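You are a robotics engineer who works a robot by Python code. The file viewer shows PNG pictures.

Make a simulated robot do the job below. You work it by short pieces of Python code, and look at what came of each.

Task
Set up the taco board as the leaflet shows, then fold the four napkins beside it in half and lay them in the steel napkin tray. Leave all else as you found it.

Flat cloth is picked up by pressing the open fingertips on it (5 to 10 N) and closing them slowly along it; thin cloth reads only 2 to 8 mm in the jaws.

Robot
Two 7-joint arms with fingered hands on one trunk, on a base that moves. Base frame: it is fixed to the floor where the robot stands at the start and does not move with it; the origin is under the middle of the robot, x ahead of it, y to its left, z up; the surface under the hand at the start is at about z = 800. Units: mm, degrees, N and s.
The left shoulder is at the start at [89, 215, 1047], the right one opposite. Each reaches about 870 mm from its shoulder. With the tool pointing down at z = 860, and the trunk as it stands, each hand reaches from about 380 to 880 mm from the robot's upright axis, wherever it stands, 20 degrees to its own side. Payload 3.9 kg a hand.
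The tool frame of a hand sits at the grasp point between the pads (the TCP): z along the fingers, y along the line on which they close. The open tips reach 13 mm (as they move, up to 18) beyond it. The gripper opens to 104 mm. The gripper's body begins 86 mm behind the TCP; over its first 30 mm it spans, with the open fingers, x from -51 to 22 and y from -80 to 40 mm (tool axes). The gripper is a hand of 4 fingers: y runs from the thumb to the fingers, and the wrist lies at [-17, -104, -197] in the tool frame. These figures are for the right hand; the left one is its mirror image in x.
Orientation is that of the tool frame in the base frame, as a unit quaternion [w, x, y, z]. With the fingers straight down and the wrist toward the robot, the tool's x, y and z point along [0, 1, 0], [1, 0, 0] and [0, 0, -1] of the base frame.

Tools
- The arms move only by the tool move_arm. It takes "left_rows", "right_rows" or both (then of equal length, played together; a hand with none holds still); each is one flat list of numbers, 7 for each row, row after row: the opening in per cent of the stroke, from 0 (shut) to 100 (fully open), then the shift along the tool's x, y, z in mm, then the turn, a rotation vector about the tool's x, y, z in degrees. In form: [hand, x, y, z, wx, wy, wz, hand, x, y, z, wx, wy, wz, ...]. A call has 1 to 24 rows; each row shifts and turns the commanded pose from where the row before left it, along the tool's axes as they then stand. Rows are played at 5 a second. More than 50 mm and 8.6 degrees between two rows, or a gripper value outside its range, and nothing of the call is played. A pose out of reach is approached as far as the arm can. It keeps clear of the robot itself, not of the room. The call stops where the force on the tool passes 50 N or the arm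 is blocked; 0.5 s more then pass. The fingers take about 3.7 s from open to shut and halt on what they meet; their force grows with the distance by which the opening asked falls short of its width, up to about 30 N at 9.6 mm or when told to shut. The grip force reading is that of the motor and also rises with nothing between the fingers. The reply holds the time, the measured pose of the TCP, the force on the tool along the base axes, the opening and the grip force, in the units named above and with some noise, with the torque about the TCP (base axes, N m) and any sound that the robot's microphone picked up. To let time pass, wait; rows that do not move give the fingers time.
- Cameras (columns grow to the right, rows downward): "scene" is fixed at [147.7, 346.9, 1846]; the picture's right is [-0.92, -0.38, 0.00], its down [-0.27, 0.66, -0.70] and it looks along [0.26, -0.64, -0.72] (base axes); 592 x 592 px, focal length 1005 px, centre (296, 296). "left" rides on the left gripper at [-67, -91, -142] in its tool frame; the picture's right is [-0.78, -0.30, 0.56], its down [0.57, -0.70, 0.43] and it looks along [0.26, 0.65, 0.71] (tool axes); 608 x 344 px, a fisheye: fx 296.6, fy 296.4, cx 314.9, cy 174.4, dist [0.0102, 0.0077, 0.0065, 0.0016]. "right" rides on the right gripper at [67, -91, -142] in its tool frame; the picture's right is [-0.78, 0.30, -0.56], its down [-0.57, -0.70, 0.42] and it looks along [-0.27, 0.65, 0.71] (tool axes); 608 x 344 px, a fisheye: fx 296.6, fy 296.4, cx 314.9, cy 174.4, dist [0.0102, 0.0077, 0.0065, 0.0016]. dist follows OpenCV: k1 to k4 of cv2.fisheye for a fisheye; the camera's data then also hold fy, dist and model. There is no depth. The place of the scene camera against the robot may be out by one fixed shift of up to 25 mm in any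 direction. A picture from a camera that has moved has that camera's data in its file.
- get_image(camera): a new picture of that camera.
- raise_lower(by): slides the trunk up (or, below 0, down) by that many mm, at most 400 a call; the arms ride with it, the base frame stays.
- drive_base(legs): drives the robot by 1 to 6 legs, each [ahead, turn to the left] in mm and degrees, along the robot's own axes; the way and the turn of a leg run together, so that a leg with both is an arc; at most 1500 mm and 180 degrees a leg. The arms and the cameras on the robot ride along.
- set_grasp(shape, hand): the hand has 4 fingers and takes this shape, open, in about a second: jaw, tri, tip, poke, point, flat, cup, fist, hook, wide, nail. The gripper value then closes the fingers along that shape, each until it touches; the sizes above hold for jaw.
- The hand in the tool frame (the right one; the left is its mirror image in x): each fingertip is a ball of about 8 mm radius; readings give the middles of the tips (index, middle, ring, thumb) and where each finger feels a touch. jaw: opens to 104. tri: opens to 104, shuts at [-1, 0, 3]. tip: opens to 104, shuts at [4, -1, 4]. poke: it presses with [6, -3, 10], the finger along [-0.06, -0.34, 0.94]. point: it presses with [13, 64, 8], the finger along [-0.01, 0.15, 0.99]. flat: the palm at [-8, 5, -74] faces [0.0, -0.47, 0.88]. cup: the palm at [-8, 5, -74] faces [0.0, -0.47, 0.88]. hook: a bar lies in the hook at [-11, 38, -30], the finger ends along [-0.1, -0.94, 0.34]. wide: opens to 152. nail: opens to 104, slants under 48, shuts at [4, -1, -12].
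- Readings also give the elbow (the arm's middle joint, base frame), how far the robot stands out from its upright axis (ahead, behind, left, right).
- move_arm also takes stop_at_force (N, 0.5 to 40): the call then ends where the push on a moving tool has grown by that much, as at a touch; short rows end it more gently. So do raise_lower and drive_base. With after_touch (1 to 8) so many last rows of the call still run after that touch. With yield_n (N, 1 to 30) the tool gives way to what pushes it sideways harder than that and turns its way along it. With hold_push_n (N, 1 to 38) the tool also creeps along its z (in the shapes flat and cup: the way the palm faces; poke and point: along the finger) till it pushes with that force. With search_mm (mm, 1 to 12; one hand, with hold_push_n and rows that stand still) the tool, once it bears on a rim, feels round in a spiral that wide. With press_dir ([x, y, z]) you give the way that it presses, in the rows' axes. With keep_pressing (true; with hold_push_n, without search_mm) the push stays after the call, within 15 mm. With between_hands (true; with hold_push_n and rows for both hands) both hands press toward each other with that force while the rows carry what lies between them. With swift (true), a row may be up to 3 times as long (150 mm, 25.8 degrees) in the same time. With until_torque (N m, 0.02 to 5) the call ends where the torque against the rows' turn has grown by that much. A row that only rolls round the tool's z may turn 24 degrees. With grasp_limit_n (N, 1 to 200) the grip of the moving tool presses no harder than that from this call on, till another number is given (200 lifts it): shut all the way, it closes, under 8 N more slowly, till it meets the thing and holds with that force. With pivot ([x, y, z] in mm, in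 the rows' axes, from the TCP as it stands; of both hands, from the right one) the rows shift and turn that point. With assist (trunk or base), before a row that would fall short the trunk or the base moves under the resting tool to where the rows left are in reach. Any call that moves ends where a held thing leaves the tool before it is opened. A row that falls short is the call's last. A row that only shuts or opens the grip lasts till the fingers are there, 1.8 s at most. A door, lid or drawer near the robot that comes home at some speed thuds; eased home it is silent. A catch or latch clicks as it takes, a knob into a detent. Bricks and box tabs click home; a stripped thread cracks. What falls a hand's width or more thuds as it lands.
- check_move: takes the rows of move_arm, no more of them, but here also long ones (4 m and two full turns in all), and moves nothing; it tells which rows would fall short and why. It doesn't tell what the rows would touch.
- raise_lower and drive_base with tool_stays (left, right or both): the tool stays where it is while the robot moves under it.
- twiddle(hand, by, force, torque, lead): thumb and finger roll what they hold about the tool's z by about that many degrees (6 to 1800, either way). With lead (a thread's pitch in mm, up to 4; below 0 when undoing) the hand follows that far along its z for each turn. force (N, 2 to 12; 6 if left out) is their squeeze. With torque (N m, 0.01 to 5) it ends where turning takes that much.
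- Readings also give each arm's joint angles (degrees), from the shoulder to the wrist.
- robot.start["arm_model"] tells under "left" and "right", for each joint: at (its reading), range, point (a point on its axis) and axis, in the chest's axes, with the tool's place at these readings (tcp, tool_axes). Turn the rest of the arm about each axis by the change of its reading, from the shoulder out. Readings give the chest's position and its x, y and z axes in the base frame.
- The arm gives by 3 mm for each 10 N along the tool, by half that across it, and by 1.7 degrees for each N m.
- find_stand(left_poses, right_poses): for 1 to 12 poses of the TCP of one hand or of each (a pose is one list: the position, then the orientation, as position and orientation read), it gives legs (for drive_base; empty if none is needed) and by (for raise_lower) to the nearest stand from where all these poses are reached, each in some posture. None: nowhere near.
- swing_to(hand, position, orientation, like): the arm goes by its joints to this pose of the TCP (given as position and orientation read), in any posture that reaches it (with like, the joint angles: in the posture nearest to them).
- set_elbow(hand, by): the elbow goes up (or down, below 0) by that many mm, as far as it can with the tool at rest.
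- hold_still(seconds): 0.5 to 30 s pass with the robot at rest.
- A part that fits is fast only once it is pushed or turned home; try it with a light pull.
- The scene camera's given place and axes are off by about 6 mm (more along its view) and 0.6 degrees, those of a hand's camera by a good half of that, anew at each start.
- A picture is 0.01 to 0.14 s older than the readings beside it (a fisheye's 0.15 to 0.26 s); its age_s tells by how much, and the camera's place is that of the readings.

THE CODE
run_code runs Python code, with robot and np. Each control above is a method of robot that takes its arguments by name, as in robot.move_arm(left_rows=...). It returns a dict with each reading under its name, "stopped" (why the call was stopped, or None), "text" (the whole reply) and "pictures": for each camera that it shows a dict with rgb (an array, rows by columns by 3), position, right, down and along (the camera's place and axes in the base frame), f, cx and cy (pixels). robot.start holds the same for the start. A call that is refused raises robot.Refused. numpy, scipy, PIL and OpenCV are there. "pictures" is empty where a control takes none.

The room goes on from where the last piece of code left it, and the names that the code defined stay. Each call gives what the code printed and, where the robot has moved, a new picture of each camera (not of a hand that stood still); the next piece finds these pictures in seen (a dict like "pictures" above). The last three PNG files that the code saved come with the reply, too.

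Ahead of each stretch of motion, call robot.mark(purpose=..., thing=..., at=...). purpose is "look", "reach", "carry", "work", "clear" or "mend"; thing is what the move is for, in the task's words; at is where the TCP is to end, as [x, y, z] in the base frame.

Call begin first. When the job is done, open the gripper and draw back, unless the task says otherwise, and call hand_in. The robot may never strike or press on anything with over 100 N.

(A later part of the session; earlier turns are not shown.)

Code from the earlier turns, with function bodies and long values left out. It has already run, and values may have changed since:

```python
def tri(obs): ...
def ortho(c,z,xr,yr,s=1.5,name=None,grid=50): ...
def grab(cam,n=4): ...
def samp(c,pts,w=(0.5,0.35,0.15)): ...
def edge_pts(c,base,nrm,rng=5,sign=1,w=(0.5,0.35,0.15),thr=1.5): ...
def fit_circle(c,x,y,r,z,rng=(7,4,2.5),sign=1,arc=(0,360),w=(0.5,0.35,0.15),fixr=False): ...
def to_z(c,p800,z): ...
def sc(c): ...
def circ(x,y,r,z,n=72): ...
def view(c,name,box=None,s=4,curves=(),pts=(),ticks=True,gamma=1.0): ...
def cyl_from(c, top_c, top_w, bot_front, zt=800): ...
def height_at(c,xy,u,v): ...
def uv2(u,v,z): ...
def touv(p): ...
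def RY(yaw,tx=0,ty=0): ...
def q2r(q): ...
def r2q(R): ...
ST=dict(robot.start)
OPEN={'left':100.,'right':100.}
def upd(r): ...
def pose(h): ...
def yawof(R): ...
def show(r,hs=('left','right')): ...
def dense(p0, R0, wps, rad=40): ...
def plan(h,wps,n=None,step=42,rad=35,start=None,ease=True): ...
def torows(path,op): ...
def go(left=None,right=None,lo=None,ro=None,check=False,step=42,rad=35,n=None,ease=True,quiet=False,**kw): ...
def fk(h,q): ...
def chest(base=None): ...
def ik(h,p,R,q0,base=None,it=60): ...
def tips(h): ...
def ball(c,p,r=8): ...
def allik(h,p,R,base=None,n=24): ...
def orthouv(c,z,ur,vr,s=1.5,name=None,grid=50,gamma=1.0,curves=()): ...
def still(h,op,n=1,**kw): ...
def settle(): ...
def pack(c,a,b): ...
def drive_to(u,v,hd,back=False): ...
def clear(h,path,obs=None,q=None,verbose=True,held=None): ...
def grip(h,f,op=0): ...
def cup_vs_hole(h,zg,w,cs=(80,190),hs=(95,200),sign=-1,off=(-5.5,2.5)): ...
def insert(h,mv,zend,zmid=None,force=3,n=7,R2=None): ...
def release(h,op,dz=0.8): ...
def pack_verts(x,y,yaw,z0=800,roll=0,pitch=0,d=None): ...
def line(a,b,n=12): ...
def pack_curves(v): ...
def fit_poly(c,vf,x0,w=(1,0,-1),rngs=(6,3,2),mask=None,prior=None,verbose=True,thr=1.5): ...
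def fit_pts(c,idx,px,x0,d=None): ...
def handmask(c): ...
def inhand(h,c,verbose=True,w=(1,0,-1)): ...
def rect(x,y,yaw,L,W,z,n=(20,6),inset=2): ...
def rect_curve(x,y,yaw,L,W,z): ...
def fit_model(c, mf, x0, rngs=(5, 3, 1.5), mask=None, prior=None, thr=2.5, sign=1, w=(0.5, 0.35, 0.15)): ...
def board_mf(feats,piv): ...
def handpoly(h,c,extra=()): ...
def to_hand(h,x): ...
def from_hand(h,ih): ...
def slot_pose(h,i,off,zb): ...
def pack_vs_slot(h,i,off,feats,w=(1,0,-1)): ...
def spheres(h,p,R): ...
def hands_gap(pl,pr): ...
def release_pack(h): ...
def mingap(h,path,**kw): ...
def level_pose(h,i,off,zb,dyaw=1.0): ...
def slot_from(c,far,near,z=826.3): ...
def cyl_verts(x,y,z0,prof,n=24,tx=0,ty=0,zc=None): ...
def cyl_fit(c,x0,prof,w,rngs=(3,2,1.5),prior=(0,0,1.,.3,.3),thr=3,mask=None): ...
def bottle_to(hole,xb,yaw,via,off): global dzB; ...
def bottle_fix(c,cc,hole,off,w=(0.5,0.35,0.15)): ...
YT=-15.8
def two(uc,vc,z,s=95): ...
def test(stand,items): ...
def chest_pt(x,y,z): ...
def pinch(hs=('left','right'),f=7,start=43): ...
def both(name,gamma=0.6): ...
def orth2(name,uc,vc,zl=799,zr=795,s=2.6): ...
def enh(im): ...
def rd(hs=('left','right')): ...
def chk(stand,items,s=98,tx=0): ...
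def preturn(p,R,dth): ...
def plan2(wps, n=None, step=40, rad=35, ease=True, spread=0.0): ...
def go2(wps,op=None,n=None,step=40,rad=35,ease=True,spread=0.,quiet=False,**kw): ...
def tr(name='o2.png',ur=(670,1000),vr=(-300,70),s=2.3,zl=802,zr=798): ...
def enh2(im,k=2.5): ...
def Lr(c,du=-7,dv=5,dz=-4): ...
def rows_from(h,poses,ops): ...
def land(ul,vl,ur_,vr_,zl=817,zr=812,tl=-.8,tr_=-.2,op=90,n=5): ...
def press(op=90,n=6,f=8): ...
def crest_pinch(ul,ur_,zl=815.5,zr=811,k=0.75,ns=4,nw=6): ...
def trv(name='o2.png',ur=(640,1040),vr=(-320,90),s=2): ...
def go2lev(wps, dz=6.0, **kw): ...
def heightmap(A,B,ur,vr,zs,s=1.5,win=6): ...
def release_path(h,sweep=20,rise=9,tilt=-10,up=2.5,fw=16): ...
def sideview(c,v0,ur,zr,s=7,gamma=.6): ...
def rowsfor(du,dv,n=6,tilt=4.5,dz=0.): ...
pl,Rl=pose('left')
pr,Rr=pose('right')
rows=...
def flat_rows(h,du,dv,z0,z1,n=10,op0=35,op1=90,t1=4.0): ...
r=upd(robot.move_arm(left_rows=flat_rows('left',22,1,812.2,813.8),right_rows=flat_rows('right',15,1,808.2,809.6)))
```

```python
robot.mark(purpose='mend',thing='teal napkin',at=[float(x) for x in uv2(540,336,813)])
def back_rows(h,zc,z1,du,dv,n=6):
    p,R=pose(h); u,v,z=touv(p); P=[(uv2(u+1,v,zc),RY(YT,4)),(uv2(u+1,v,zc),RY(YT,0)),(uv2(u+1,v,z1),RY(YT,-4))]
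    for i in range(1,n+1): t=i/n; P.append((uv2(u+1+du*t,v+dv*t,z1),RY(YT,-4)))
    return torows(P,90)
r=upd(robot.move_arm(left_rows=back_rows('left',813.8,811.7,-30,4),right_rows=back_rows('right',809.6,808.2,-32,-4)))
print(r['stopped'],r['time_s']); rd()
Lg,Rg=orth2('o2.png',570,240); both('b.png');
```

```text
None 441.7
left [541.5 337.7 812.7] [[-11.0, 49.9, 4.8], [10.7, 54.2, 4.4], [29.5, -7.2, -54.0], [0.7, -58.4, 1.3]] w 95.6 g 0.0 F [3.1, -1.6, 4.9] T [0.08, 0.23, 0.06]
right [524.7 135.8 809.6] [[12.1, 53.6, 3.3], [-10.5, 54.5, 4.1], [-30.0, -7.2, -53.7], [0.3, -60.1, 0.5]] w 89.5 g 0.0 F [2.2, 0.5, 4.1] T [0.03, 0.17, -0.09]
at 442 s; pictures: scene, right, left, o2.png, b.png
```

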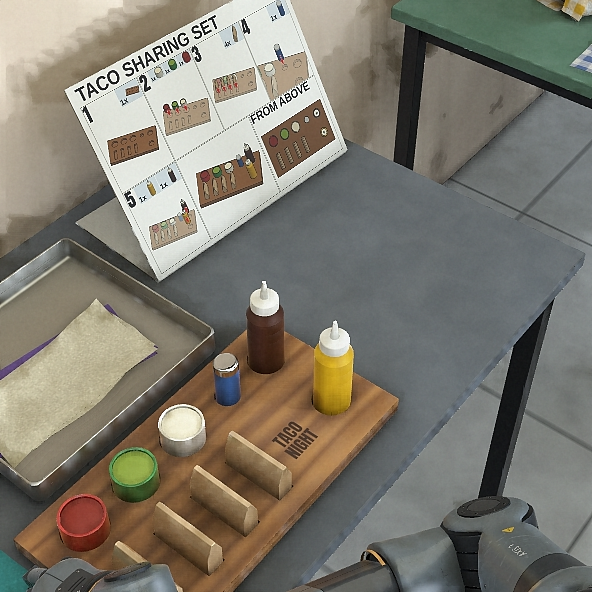

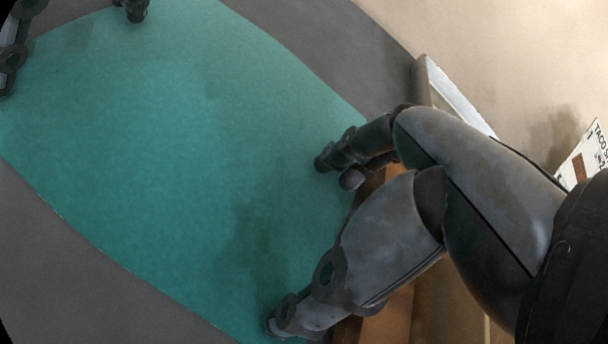

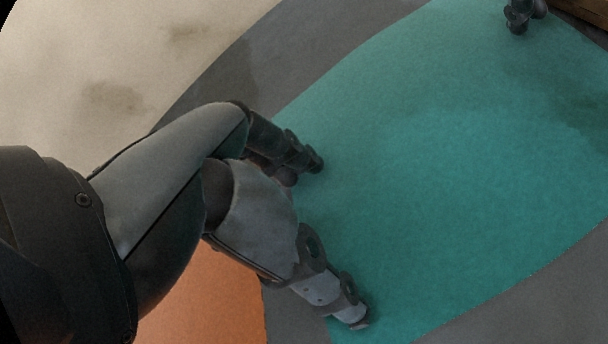

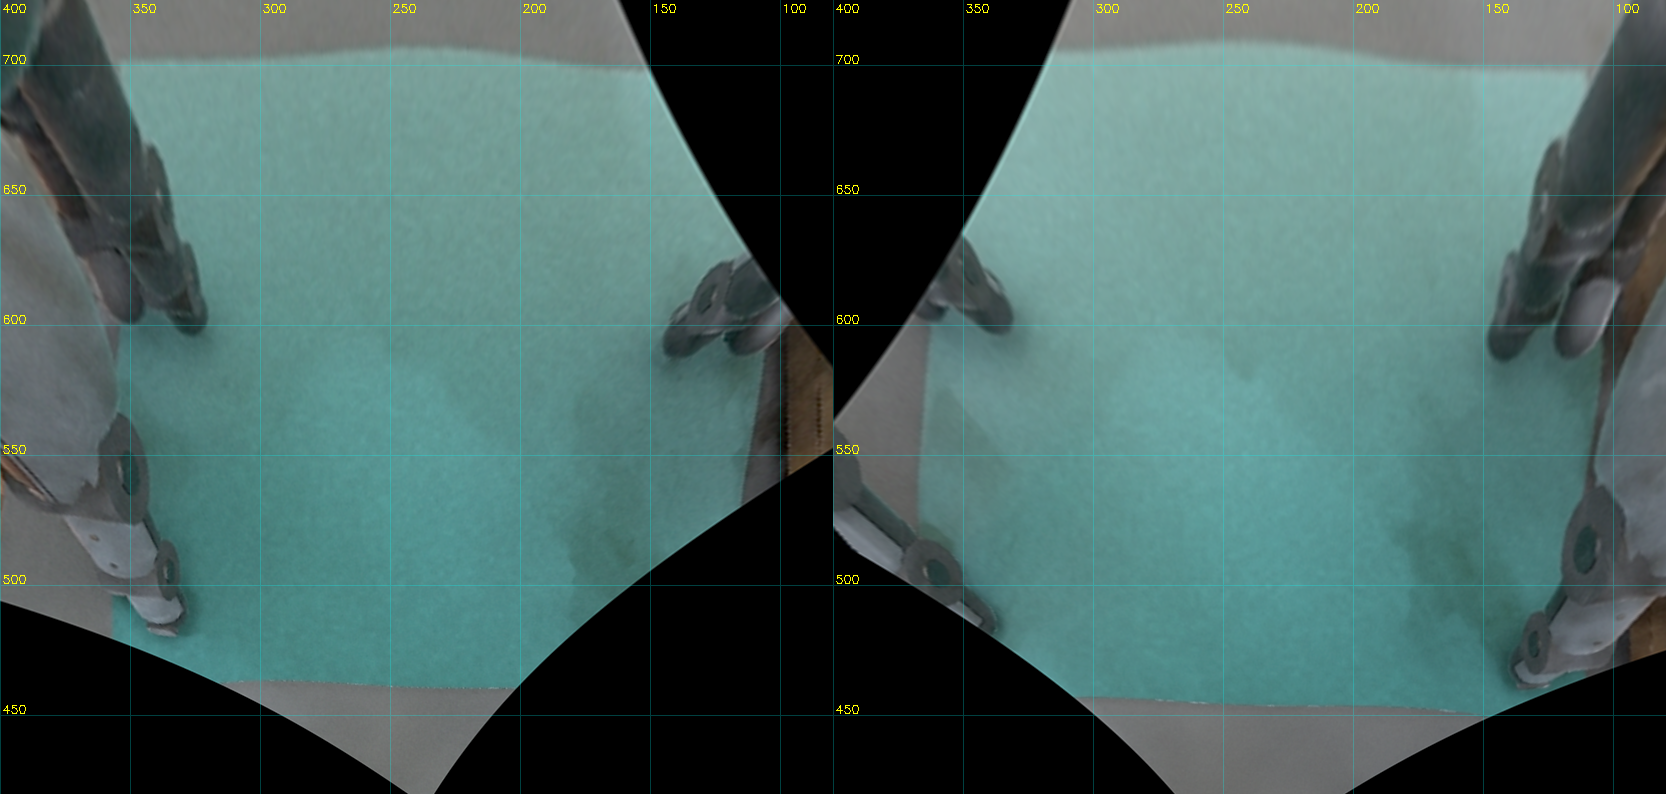

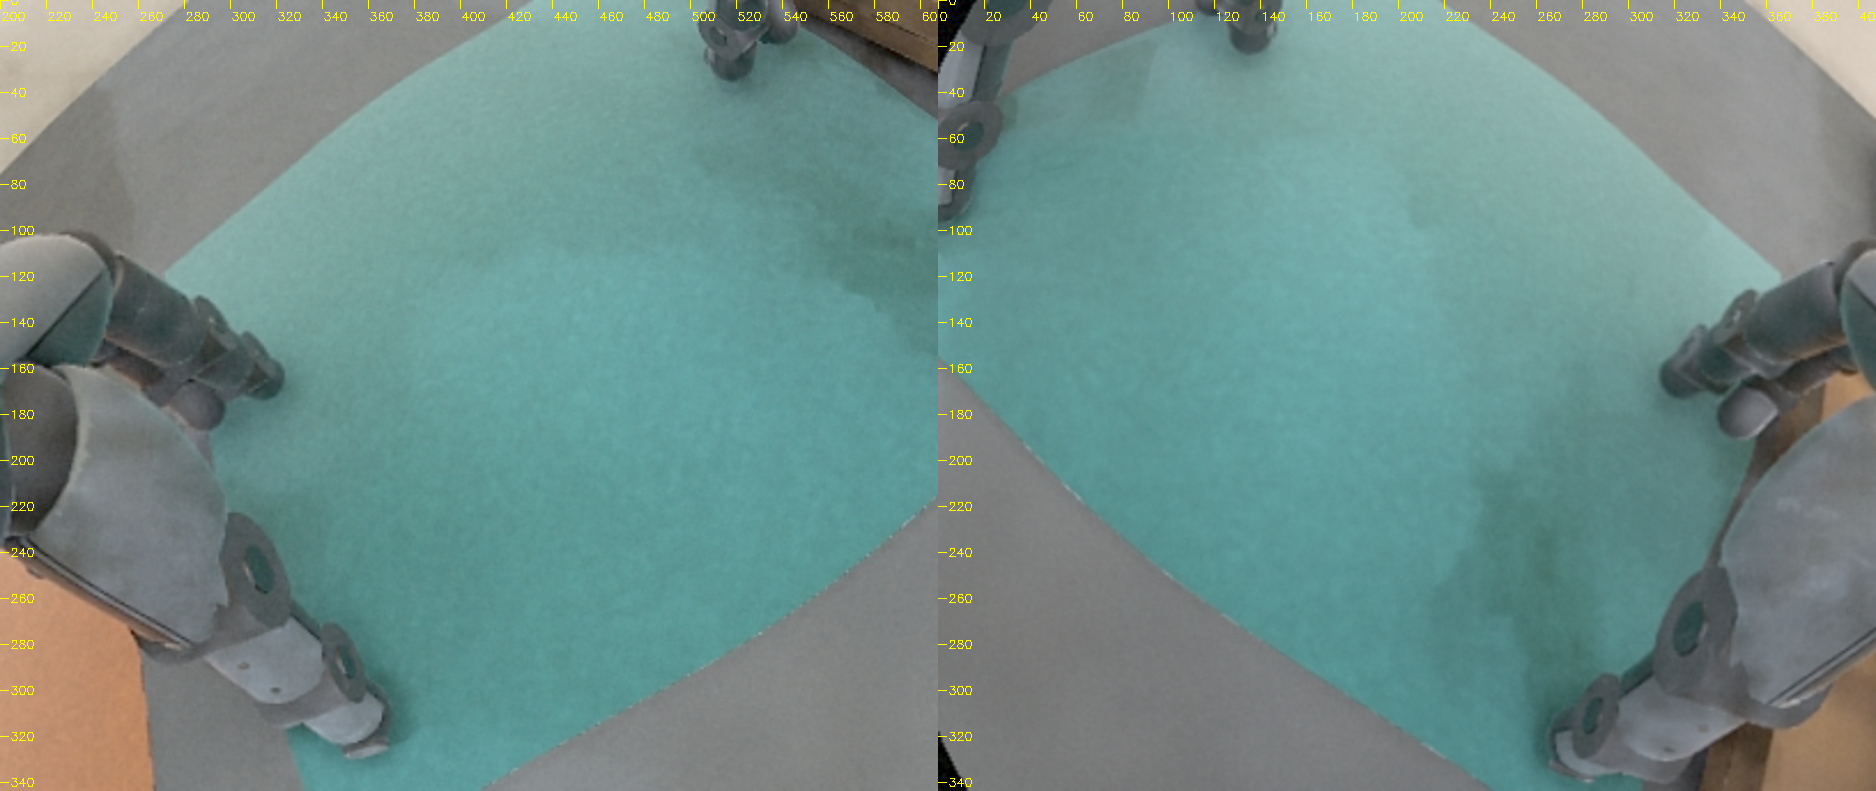

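```python
robot.mark(purpose='reach',thing='teal napkin',at=[float(x) for x in uv2(580,331,815)])
pl,Rl=pose('left'); pr,Rr=pose('right')
go(left=[(pl+[0,0,8],Rl),(uv2(577,332,822),RY(YT,1.5)),(uv2(581.5,331,816),RY(YT,1.5))],
   right=[(pr+[0,0,8],Rr),(uv2(573,133,819),RY(YT,1.5)),(uv2(578,133,813),RY(YT,1.5))],lo=90,ro=90,n=6,rad=4,quiet=True)
rd()
robot.mark(purpose='work',thing='teal napkin',at=[float(x) for x in uv2(580,331,812)])
r=upd(robot.move_arm(left_rows=[90.,0,0,1.2,0,0,0]*2+[90.,0,0,0,0,0,0]*2,right_rows=[90.,0,0,1.6,0,0,0]*2+[90.,0,0,0,0,0,0]*2,hold_push_n=6)); print(r['stopped']); rd()
rl=[];rr=[]
for i in range(1,12): rl+=[90.-5*i,0,0,0.12,0,0,0]; rr+=[90.-5*i,0,0,0.16,0,0,0]
r=upd(robot.move_arm(left_rows=rl,right_rows=rr,grasp_limit_n=14)); OPEN['left']=OPEN['right']=35.; print(r['stopped'],r['time_s']); rd()
Lg,Rg=orth2('o2.png',575,235); both('b.png');
```

```text
left [579.9 331.7 813.7] [[-11.0, 49.9, 4.8], [10.7, 54.2, 4.4], [29.5, -7.2, -54.0], [0.0, -56.6, 3.2]] w 93.0 g 0.0 F [-0.4, 0.0, 0.2] T [0.01, -0.04, 0.02]
right [577.5 133.  811.4] [[12.1, 53.6, 3.3], [-10.5, 54.5, 4.1], [-30.0, -7.2, -53.7], [0.2, -56.1, 1.8]] w 91.7 g 0.1 F [-0.6, 0.4, -0.4] T [-0.05, -0.11, -0.02]
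None
left [580.1 331.4 811.6] [[-12.7, 57.9, 2.1], [11.2, 54.4, 3.6], [29.5, -7.2, -54.0], [-0.3, -54.9, 2.4]] w 89.5 g 0.1 F [-1.0, 1.7, 5.4] T [-0.04, -0.31, 0.06]
right [577.  132.7 807.6] [[12.1, 53.6, 3.3], [-10.5, 54.5, 4.1], [-30.0, -7.2, -53.7], [0.2, -56.1, 1.8]] w 91.6 g 0.0 F [-1.8, -0.1, 7.2] T [-0.26, -0.42, -0.08]
None 451.4
left [581.7 330.8 811.7] [[-9.2, 25.4, 3.5], [10.7, 21.1, 3.0], [30.4, -7.0, -60.7], [-0.4, -15.8, 1.3]] w 29.3 g 2.5 F [2.7, -1.6, 6.7] T [-0.11, -0.18, 0.05]
right [579.5 133.6 808. ] [[10.3, 31.7, 4.2], [-10.8, 25.1, 4.3], [-29.7, -6.5, -55.2], [-0.2, -21.0, 1.8]] w 37.5 g 0.0 F [4.8, 0.3, 10.0] T [-0.08, -0.34, -0.05]
at 452 s; pictures: scene, right, left, o2.png, b.png
```

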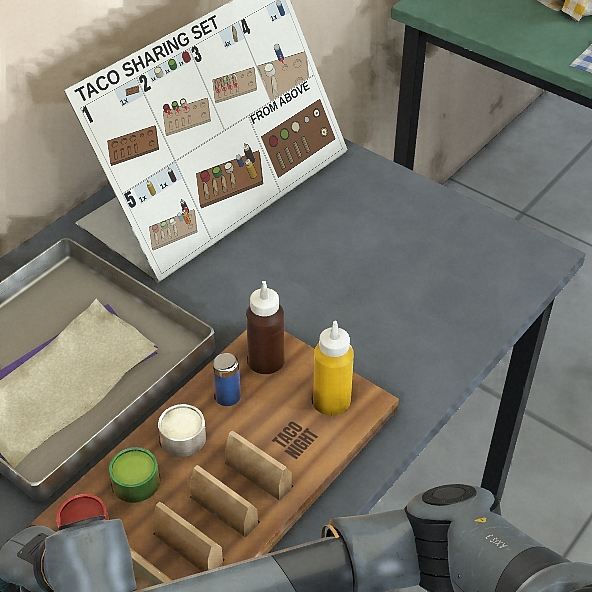

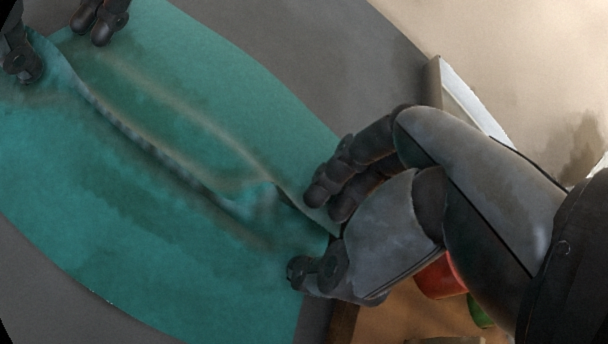

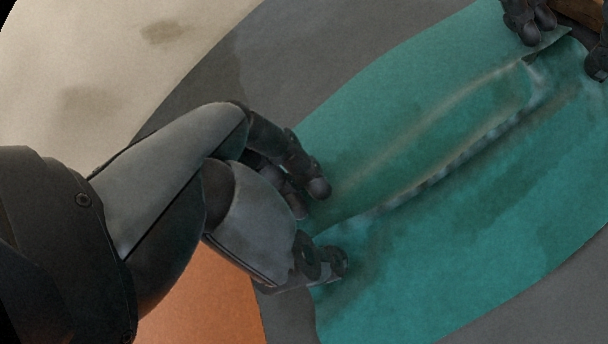

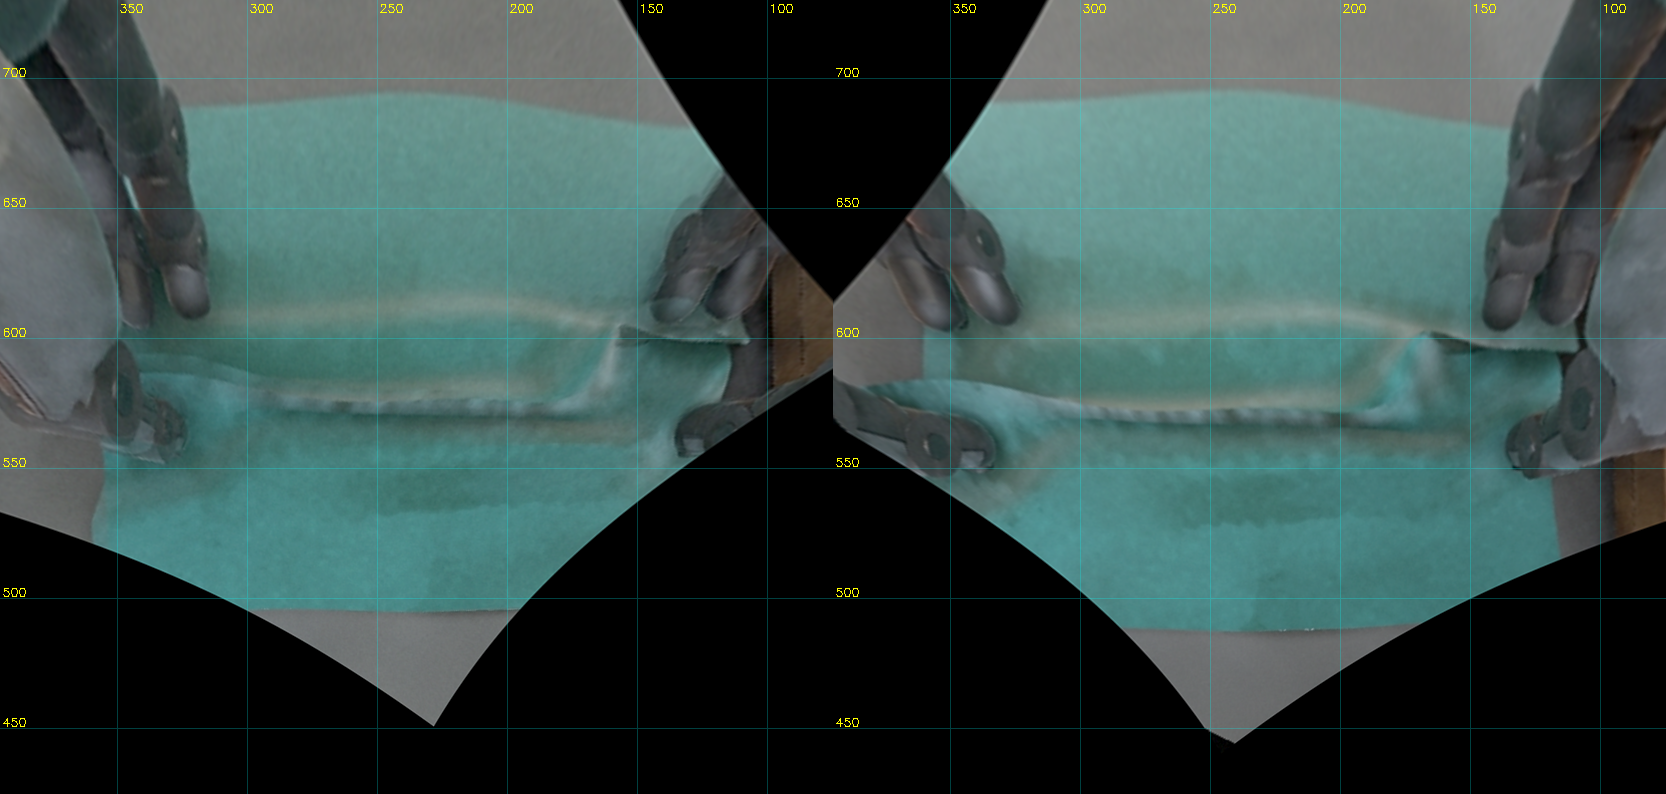

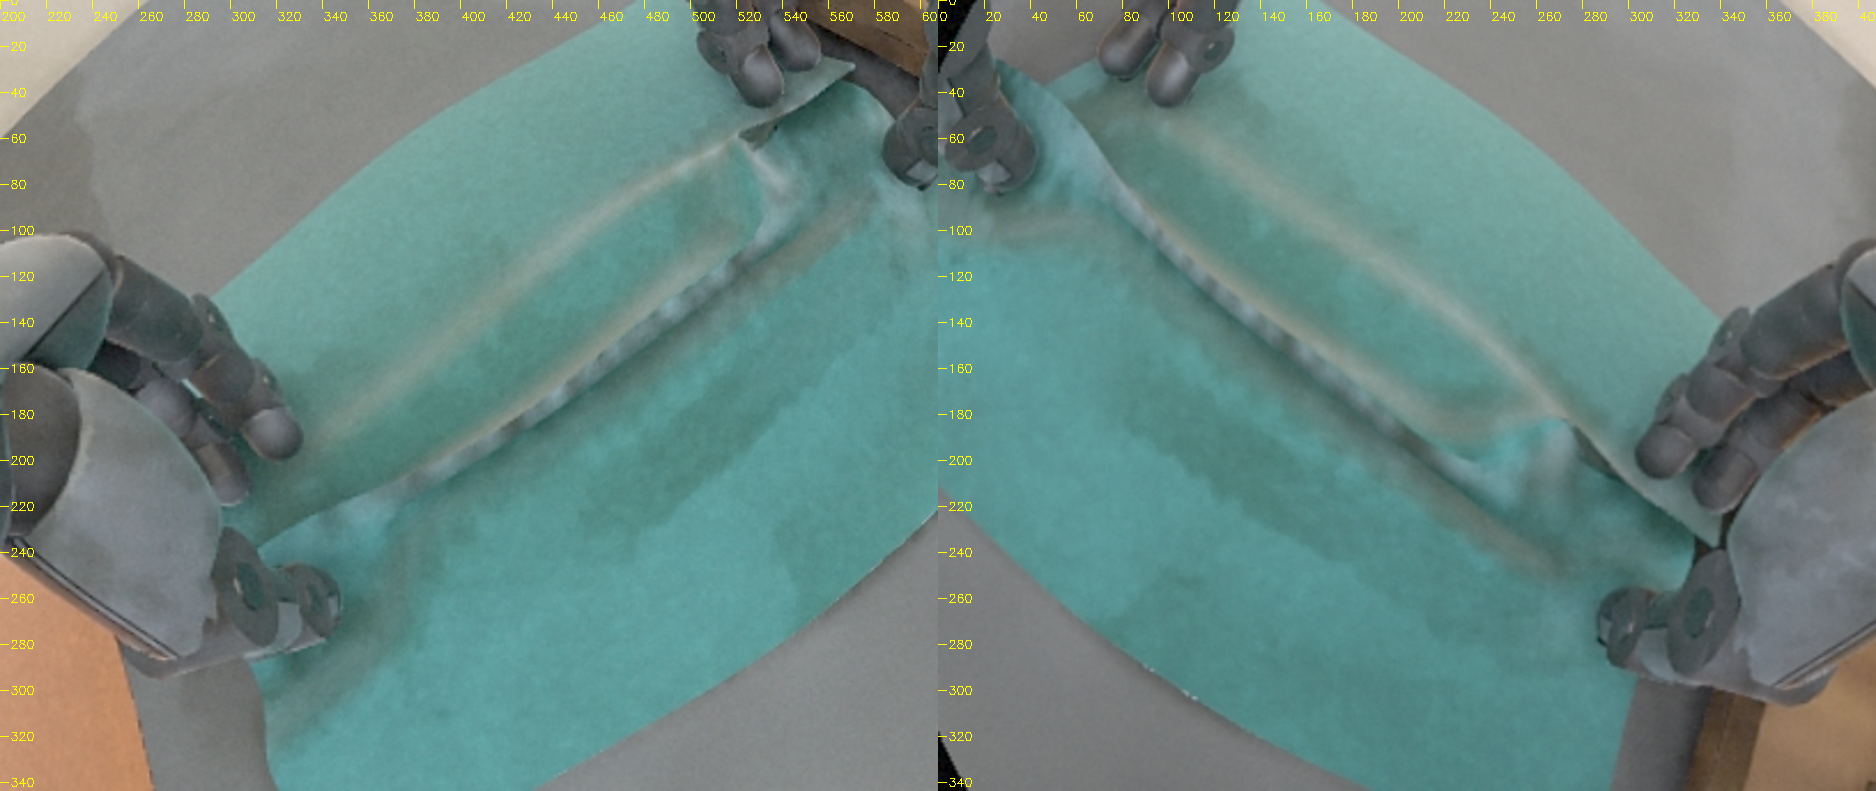

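```python
upd(robot.get_image(camera='left')); rd()
robot.mark(purpose='mend',thing='teal napkin',at=[float(x) for x in uv2(522,335,819)])
def cmdpose(h):
    p,R=pose(h); F=np.array(ST[h+'_contact_force']); return p-F*np.array([.25,.25,.3]),R
P={}
for h,z1,du,dv in (('left',820.0,-56,4),('right',817.4,-62,-3)):
    p,R=cmdpose(h); u,v,z=touv(p); u1=580.
    pts=[(p,R),(uv2(u,v,z+6),RY(YT,0)),(uv2(u,v,z+10),RY(YT,-2))]
    for i in range(1,7): t=i/6; pts.append((uv2(u+(u1-u)*t,v,z+10+(z1+5-z-10)*t),RY(YT,-2-10*t)))
    pts+=[(uv2(u1,v,z1+2.5),RY(YT,-12)),(uv2(u1,v,z1+0.5),RY(YT,-12)),(uv2(u1,v,z1),RY(YT,-12))]
    P[h]=pts
ops=[35,45,56,67,78,89,100,100,100,100,100]
rows={h+'_rows':torows(P[h],ops) for h in P}
print(robot.check_move(**{k:v+[100.,0,-58,0,0,0,0] for k,v in rows.items()})['text'])
r=upd(robot.move_arm(**rows)); OPEN['left']=OPEN['right']=100.; print(r['stopped']); rd()
Lg,Rg=orth2('o2.png',575,235)
```

```text
left [581.7 330.8 811.7] [[-9.2, 25.4, 3.5], [10.7, 21.1, 3.0], [30.4, -7.0, -60.7], [-0.4, -15.8, 1.3]] w 29.3 g 2.5 F [2.7, -1.6, 6.7] T [-0.11, -0.18, 0.05]
right [579.5 133.6 808. ] [[10.3, 31.7, 4.2], [-10.8, 25.1, 4.3], [-29.7, -6.5, -55.2], [-0.2, -21.0, 1.8]] w 37.5 g 0.0 F [4.8, 0.3, 10.0] T [-0.08, -0.34, -0.05]
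every row is in reach
left fingertips at the last pose, as now bent (base frame): [[616.0, 161.0, 807.0], [620.0, 181.0, 806.0], [584.0, 210.0, 857.0], [568.0, 184.0, 797.0]]
right fingertips at the last pose, as now bent (base frame): [[562.0, -12.0, 802.0], [562.0, -32.0, 803.0], [514.0, -38.0, 854.0], [515.0, -8.0, 794.0]]
stopped in row 1 (left hand): the held thing left the tool; the commanded pose is now the measured one
left [580.7 330.6 812.4] [[-9.1, 24.7, 3.6], [11.2, 25.9, 3.8], [30.7, -7.3, -53.5], [0.7, -26.6, 2.7]] w 36.4 g 0.0 F [0.1, -0.3, 0.0] T [-0.01, -0.06, 0.03]
right [578.3 133.4 809. ] [[9.3, 20.9, 3.0], [-10.9, 22.7, 3.4], [-28.9, -7.2, -56.7], [0.2, -23.6, 1.9]] w 33.0 g 7.4 F [-0.9, 0.3, -0.1] T [-0.05, -0.1, -0.02]
at 453 s; pictures: scene, right, o2.png
```

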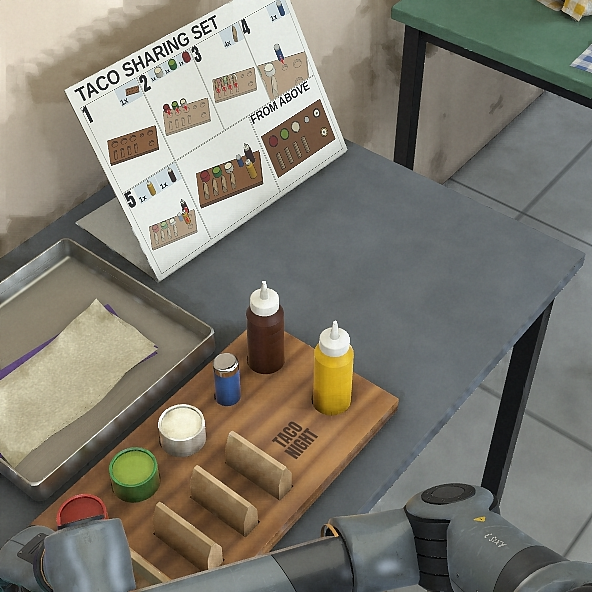

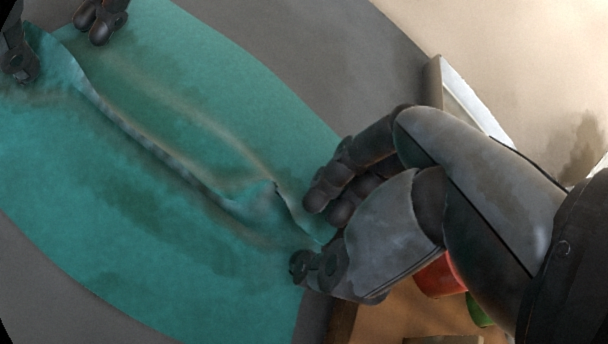

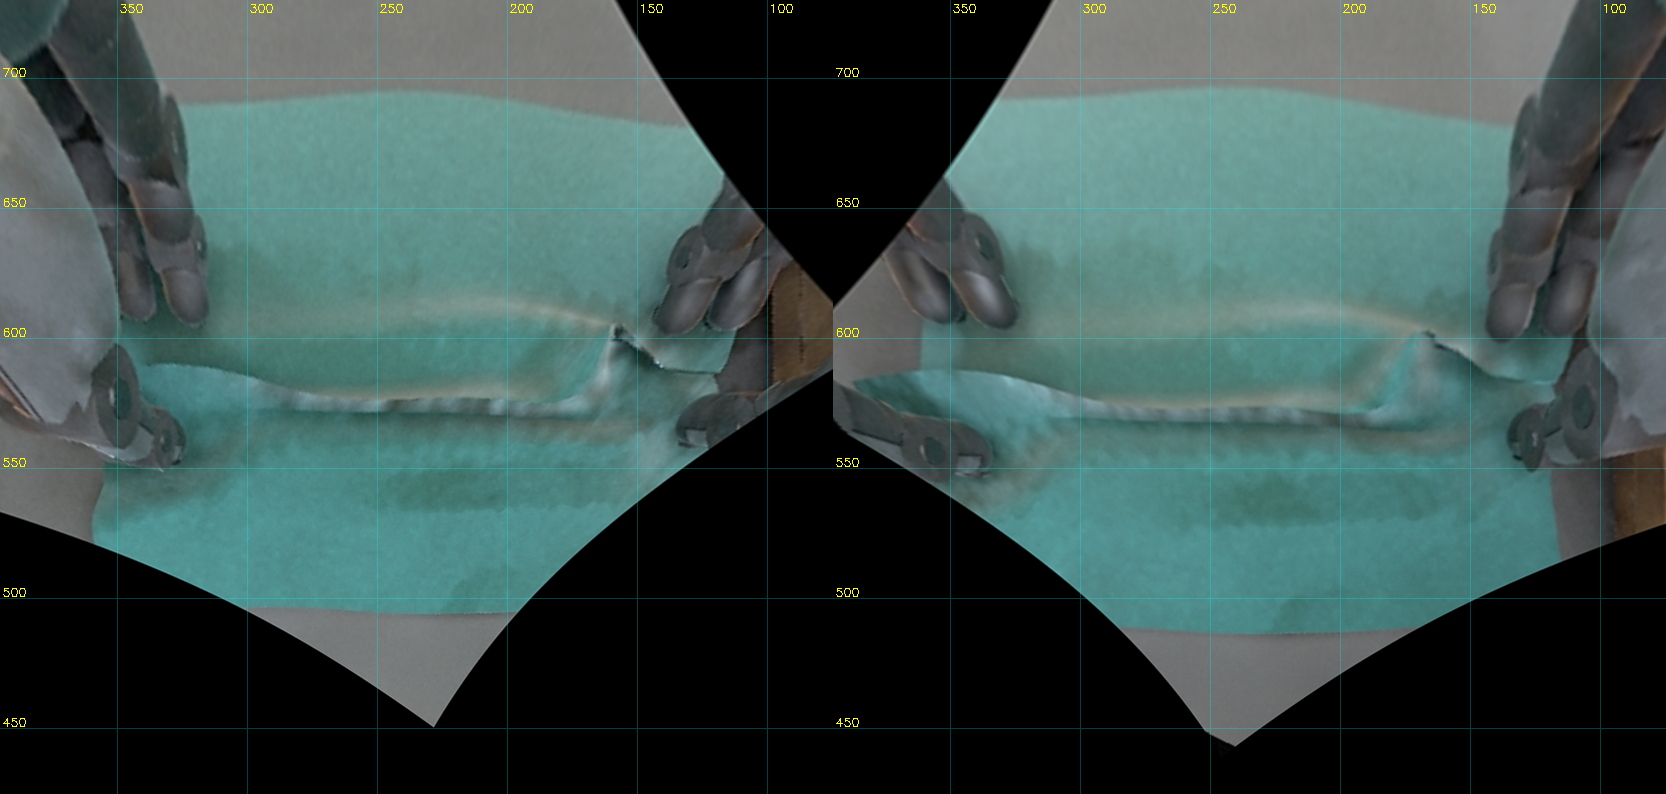

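```python
P={}
for h,z1 in (('left',820.0),('right',817.4)):
    p,R=pose(h); u,v,z=touv(p); u1=580.
    pts=[(p,R),(uv2(u,v,z+4),RY(YT,0)),(uv2(u,v,z+7),RY(YT,-2))]
    for i in range(1,7): t=i/6; pts.append((uv2(u+(u1-u)*t,v,z+7+(z1+5-z-7)*t),RY(YT,-2-10*t)))
    pts+=[(uv2(u1,v,z1+3.5),RY(YT,-12)),(uv2(u1,v,z1+2),RY(YT,-12)),(uv2(u1,v,z1+1),RY(YT,-12)),(uv2(u1,v,z1),RY(YT,-12))]
    P[h]=pts
ops=[42,50,60,70,80,90,100,100,100,100,100,100]
rows={h+'_rows':torows(P[h],ops) for h in P}
r=upd(robot.move_arm(**rows)); OPEN['left']=OPEN['right']=100.; print(r['stopped']); rd()
Lg,Rg=orth2('o2.png',575,235)
```

```text
None
left [580.2 330.6 821.5] [[-11.8, 57.7, 3.2], [11.0, 59.3, 4.1], [30.7, -7.3, -53.5], [0.6, -60.4, 1.9]] w 95.5 g 0.0 F [0.6, -0.3, 2.6] T [0.06, 0.13, 0.02]
right [580.2 133.4 818. ] [[11.4, 58.2, 2.8], [-10.6, 59.0, 4.2], [-30.0, -7.7, -54.0], [-0.3, -59.8, 1.1]] w 103.0 g 0.0 F [0.2, 0.5, 2.9] T [-0.02, 0.09, -0.06]
at 459 s; pictures: scene, right, left, o2.png
```

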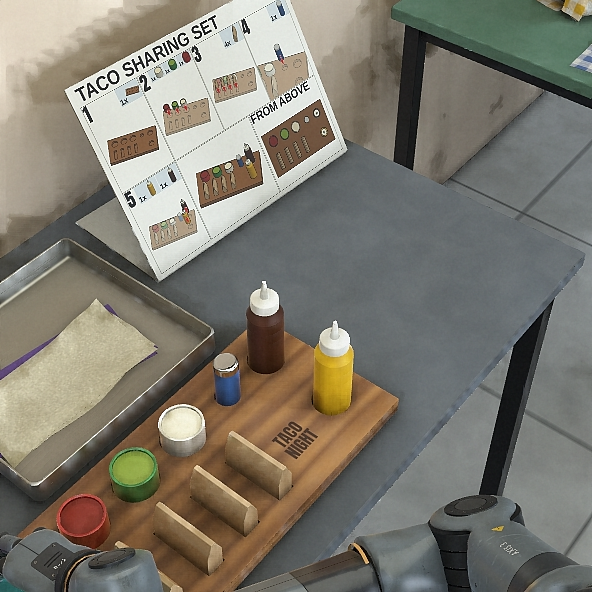

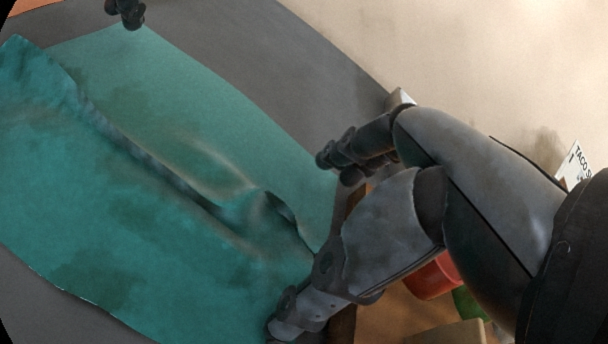

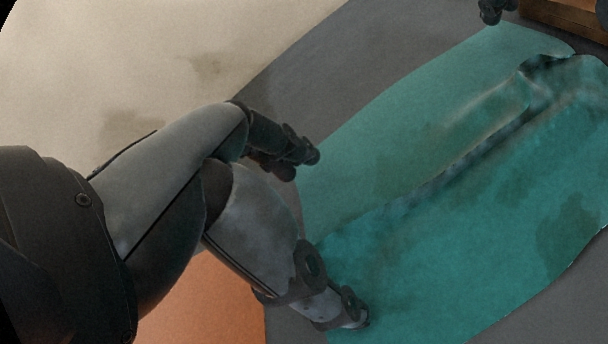

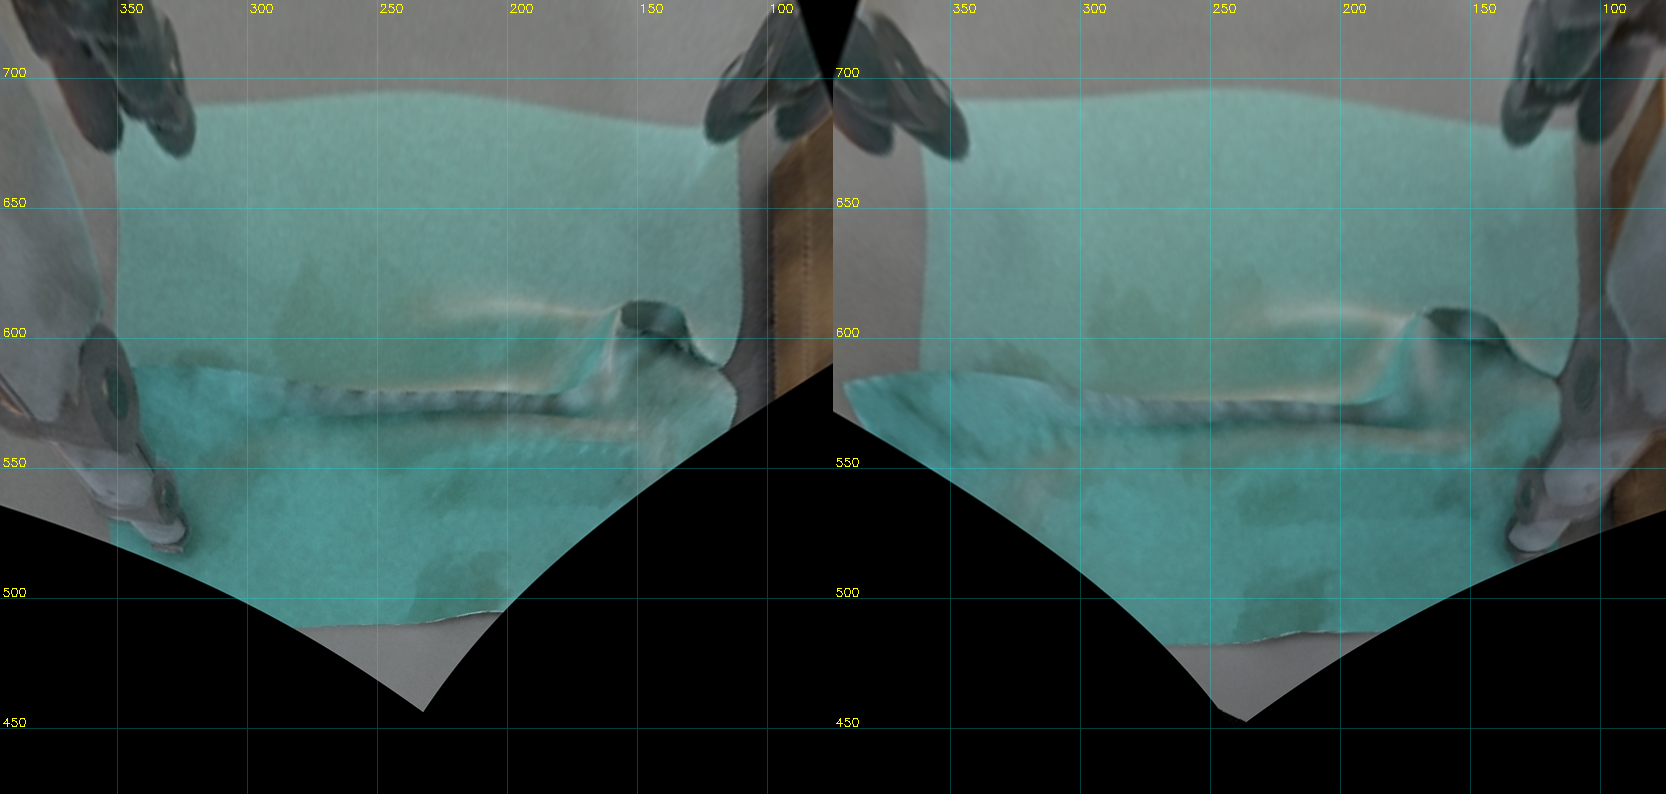

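```python
def drag_rows(h,du,dv,dz,n,op):
    p,R=pose(h); P=[(p,R),(p+[0,0,dz],R)]+[(p+uv2(du*i/n,dv*i/n,dz),R) for i in range(1,n+1)]
    return torows(P,op)
r=upd(robot.move_arm(left_rows=drag_rows('left',-56,4,-0.9,9,100),right_rows=drag_rows('right',-64,-3,-0.7,9,100))); print(r['stopped']); rd()
Lg,Rg=orth2('o2.png',565,235)
```

```text
None
left [524.8 334.2 821.8] [[-11.8, 57.7, 3.2], [11.0, 59.3, 4.1], [30.7, -7.3, -53.5], [-2.5, -47.9, 2.9]] w 89.0 g 0.1 F [3.4, -2.1, 6.2] T [0.13, 0.24, 0.09]
right [516.  130.7 816.8] [[11.4, 58.2, 2.8], [-10.6, 59.0, 4.2], [-30.0, -7.7, -54.0], [0.5, -61.8, -0.2]] w 99.0 g 0.1 F [0.4, 0.0, 0.8] T [-0.01, -0.01, -0.02]
at 466 s; pictures: scene, right, left, o2.png
```

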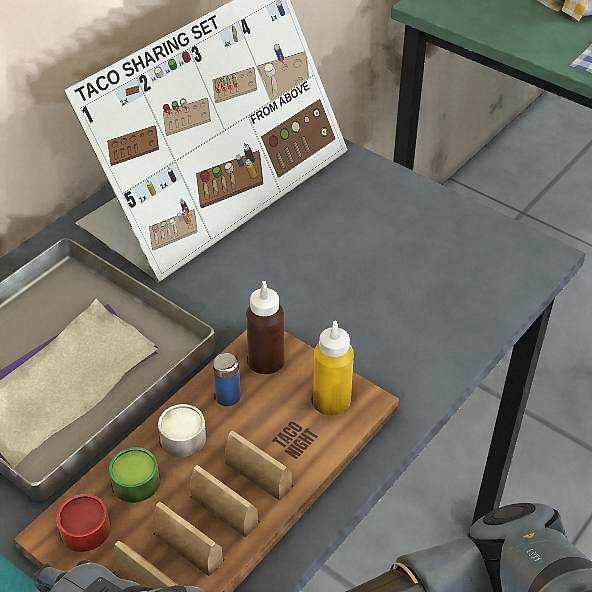

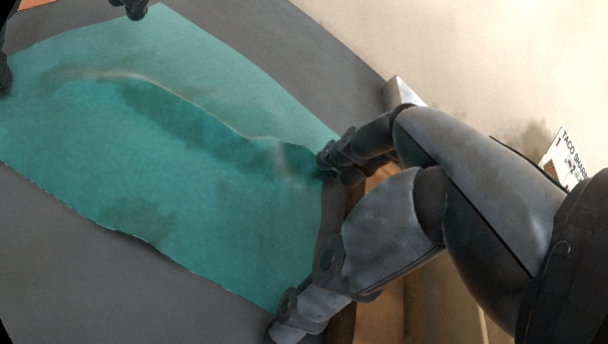

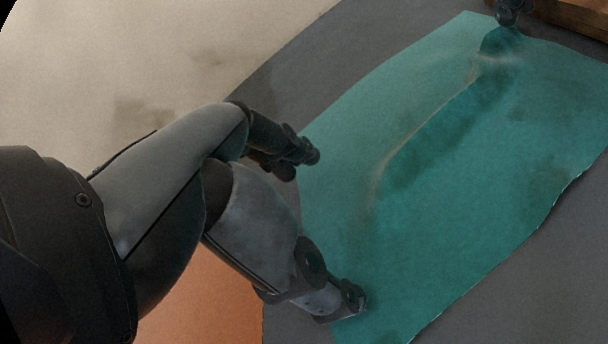

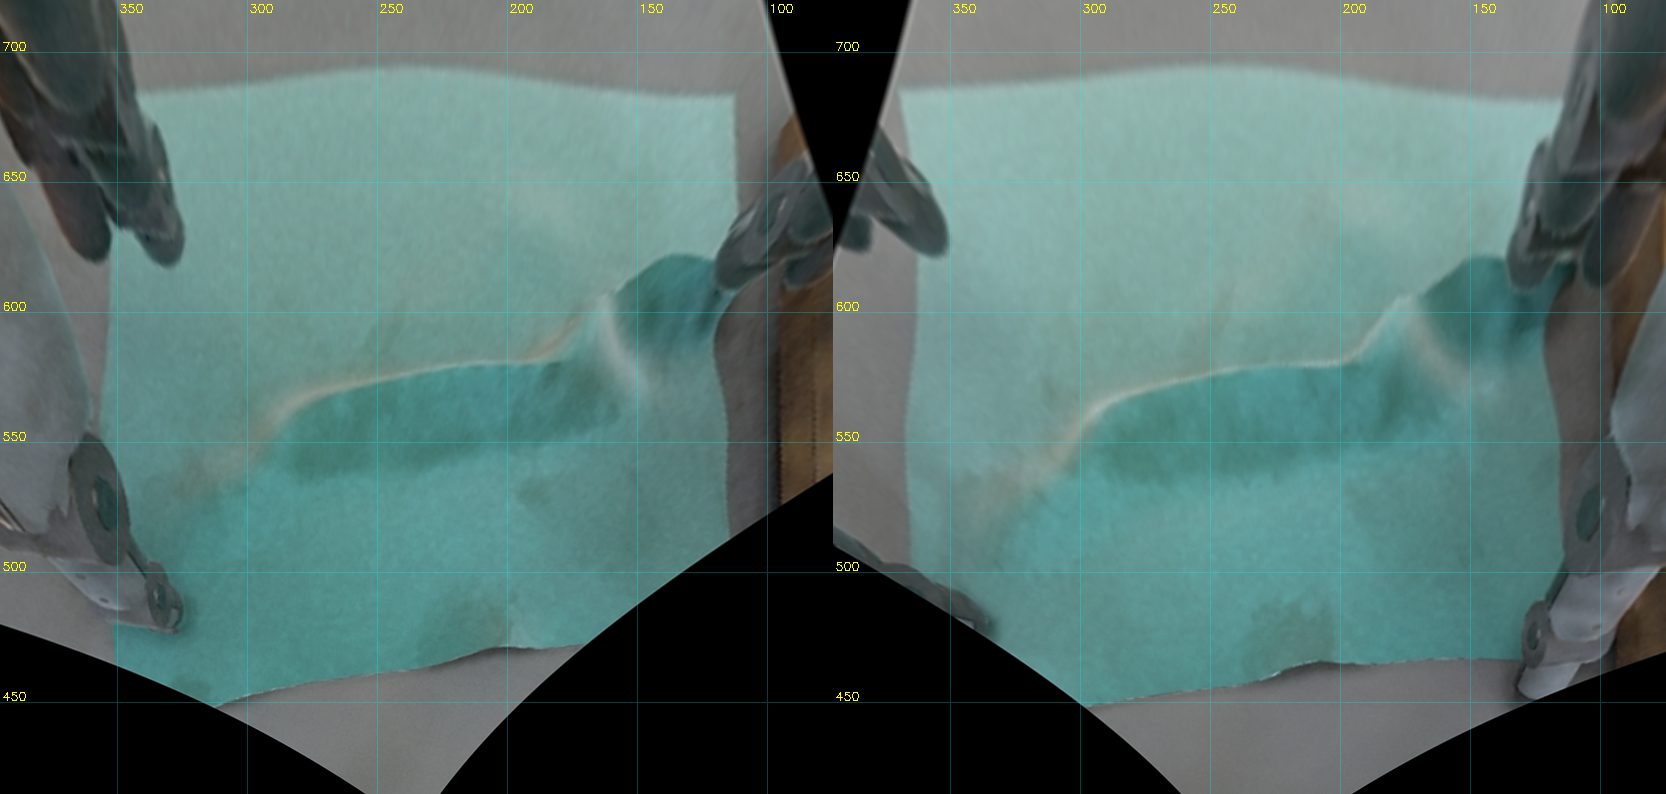

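```python
robot.mark(purpose='mend',thing='teal napkin',at=[float(x) for x in uv2(520,134,817)])
p,R=pose('right'); R2=RY(YT,-12)
P=[(p,R),(uv2(520,132,825),R2),(uv2(540,135,828),R2),(uv2(560,138,826),R2),(uv2(563,138,820),R2),(uv2(563,138,817),R2),(uv2(563,138,815),R2),(uv2(563,138,814.5),R2)]
P+=[(uv2(563-6*i,138-.6*i,814.5-0.08*i),R2) for i in range(1,8)]
r=upd(robot.move_arm(right_rows=torows(P,100))); print(r['stopped']); rd()
Lg,Rg=orth2('o2.png',565,235)
```

```text
None
left [524.6 334.  821.6] [[-11.8, 57.7, 3.2], [11.0, 59.3, 4.1], [30.7, -7.3, -53.5], [-1.0, -49.8, 1.6]] w 89.0 g 0.1 F [3.0, -1.5, 5.6] T [0.11, 0.22, 0.05]
right [522.6 134.8 818.3] [[11.4, 58.2, 2.8], [-10.6, 59.0, 4.2], [-30.0, -7.7, -54.0], [1.3, -59.1, 1.4]] w 99.0 g 0.1 F [4.3, -0.2, 7.0] T [0.04, 0.25, -0.08]
at 473 s; pictures: scene, right, o2.png
```

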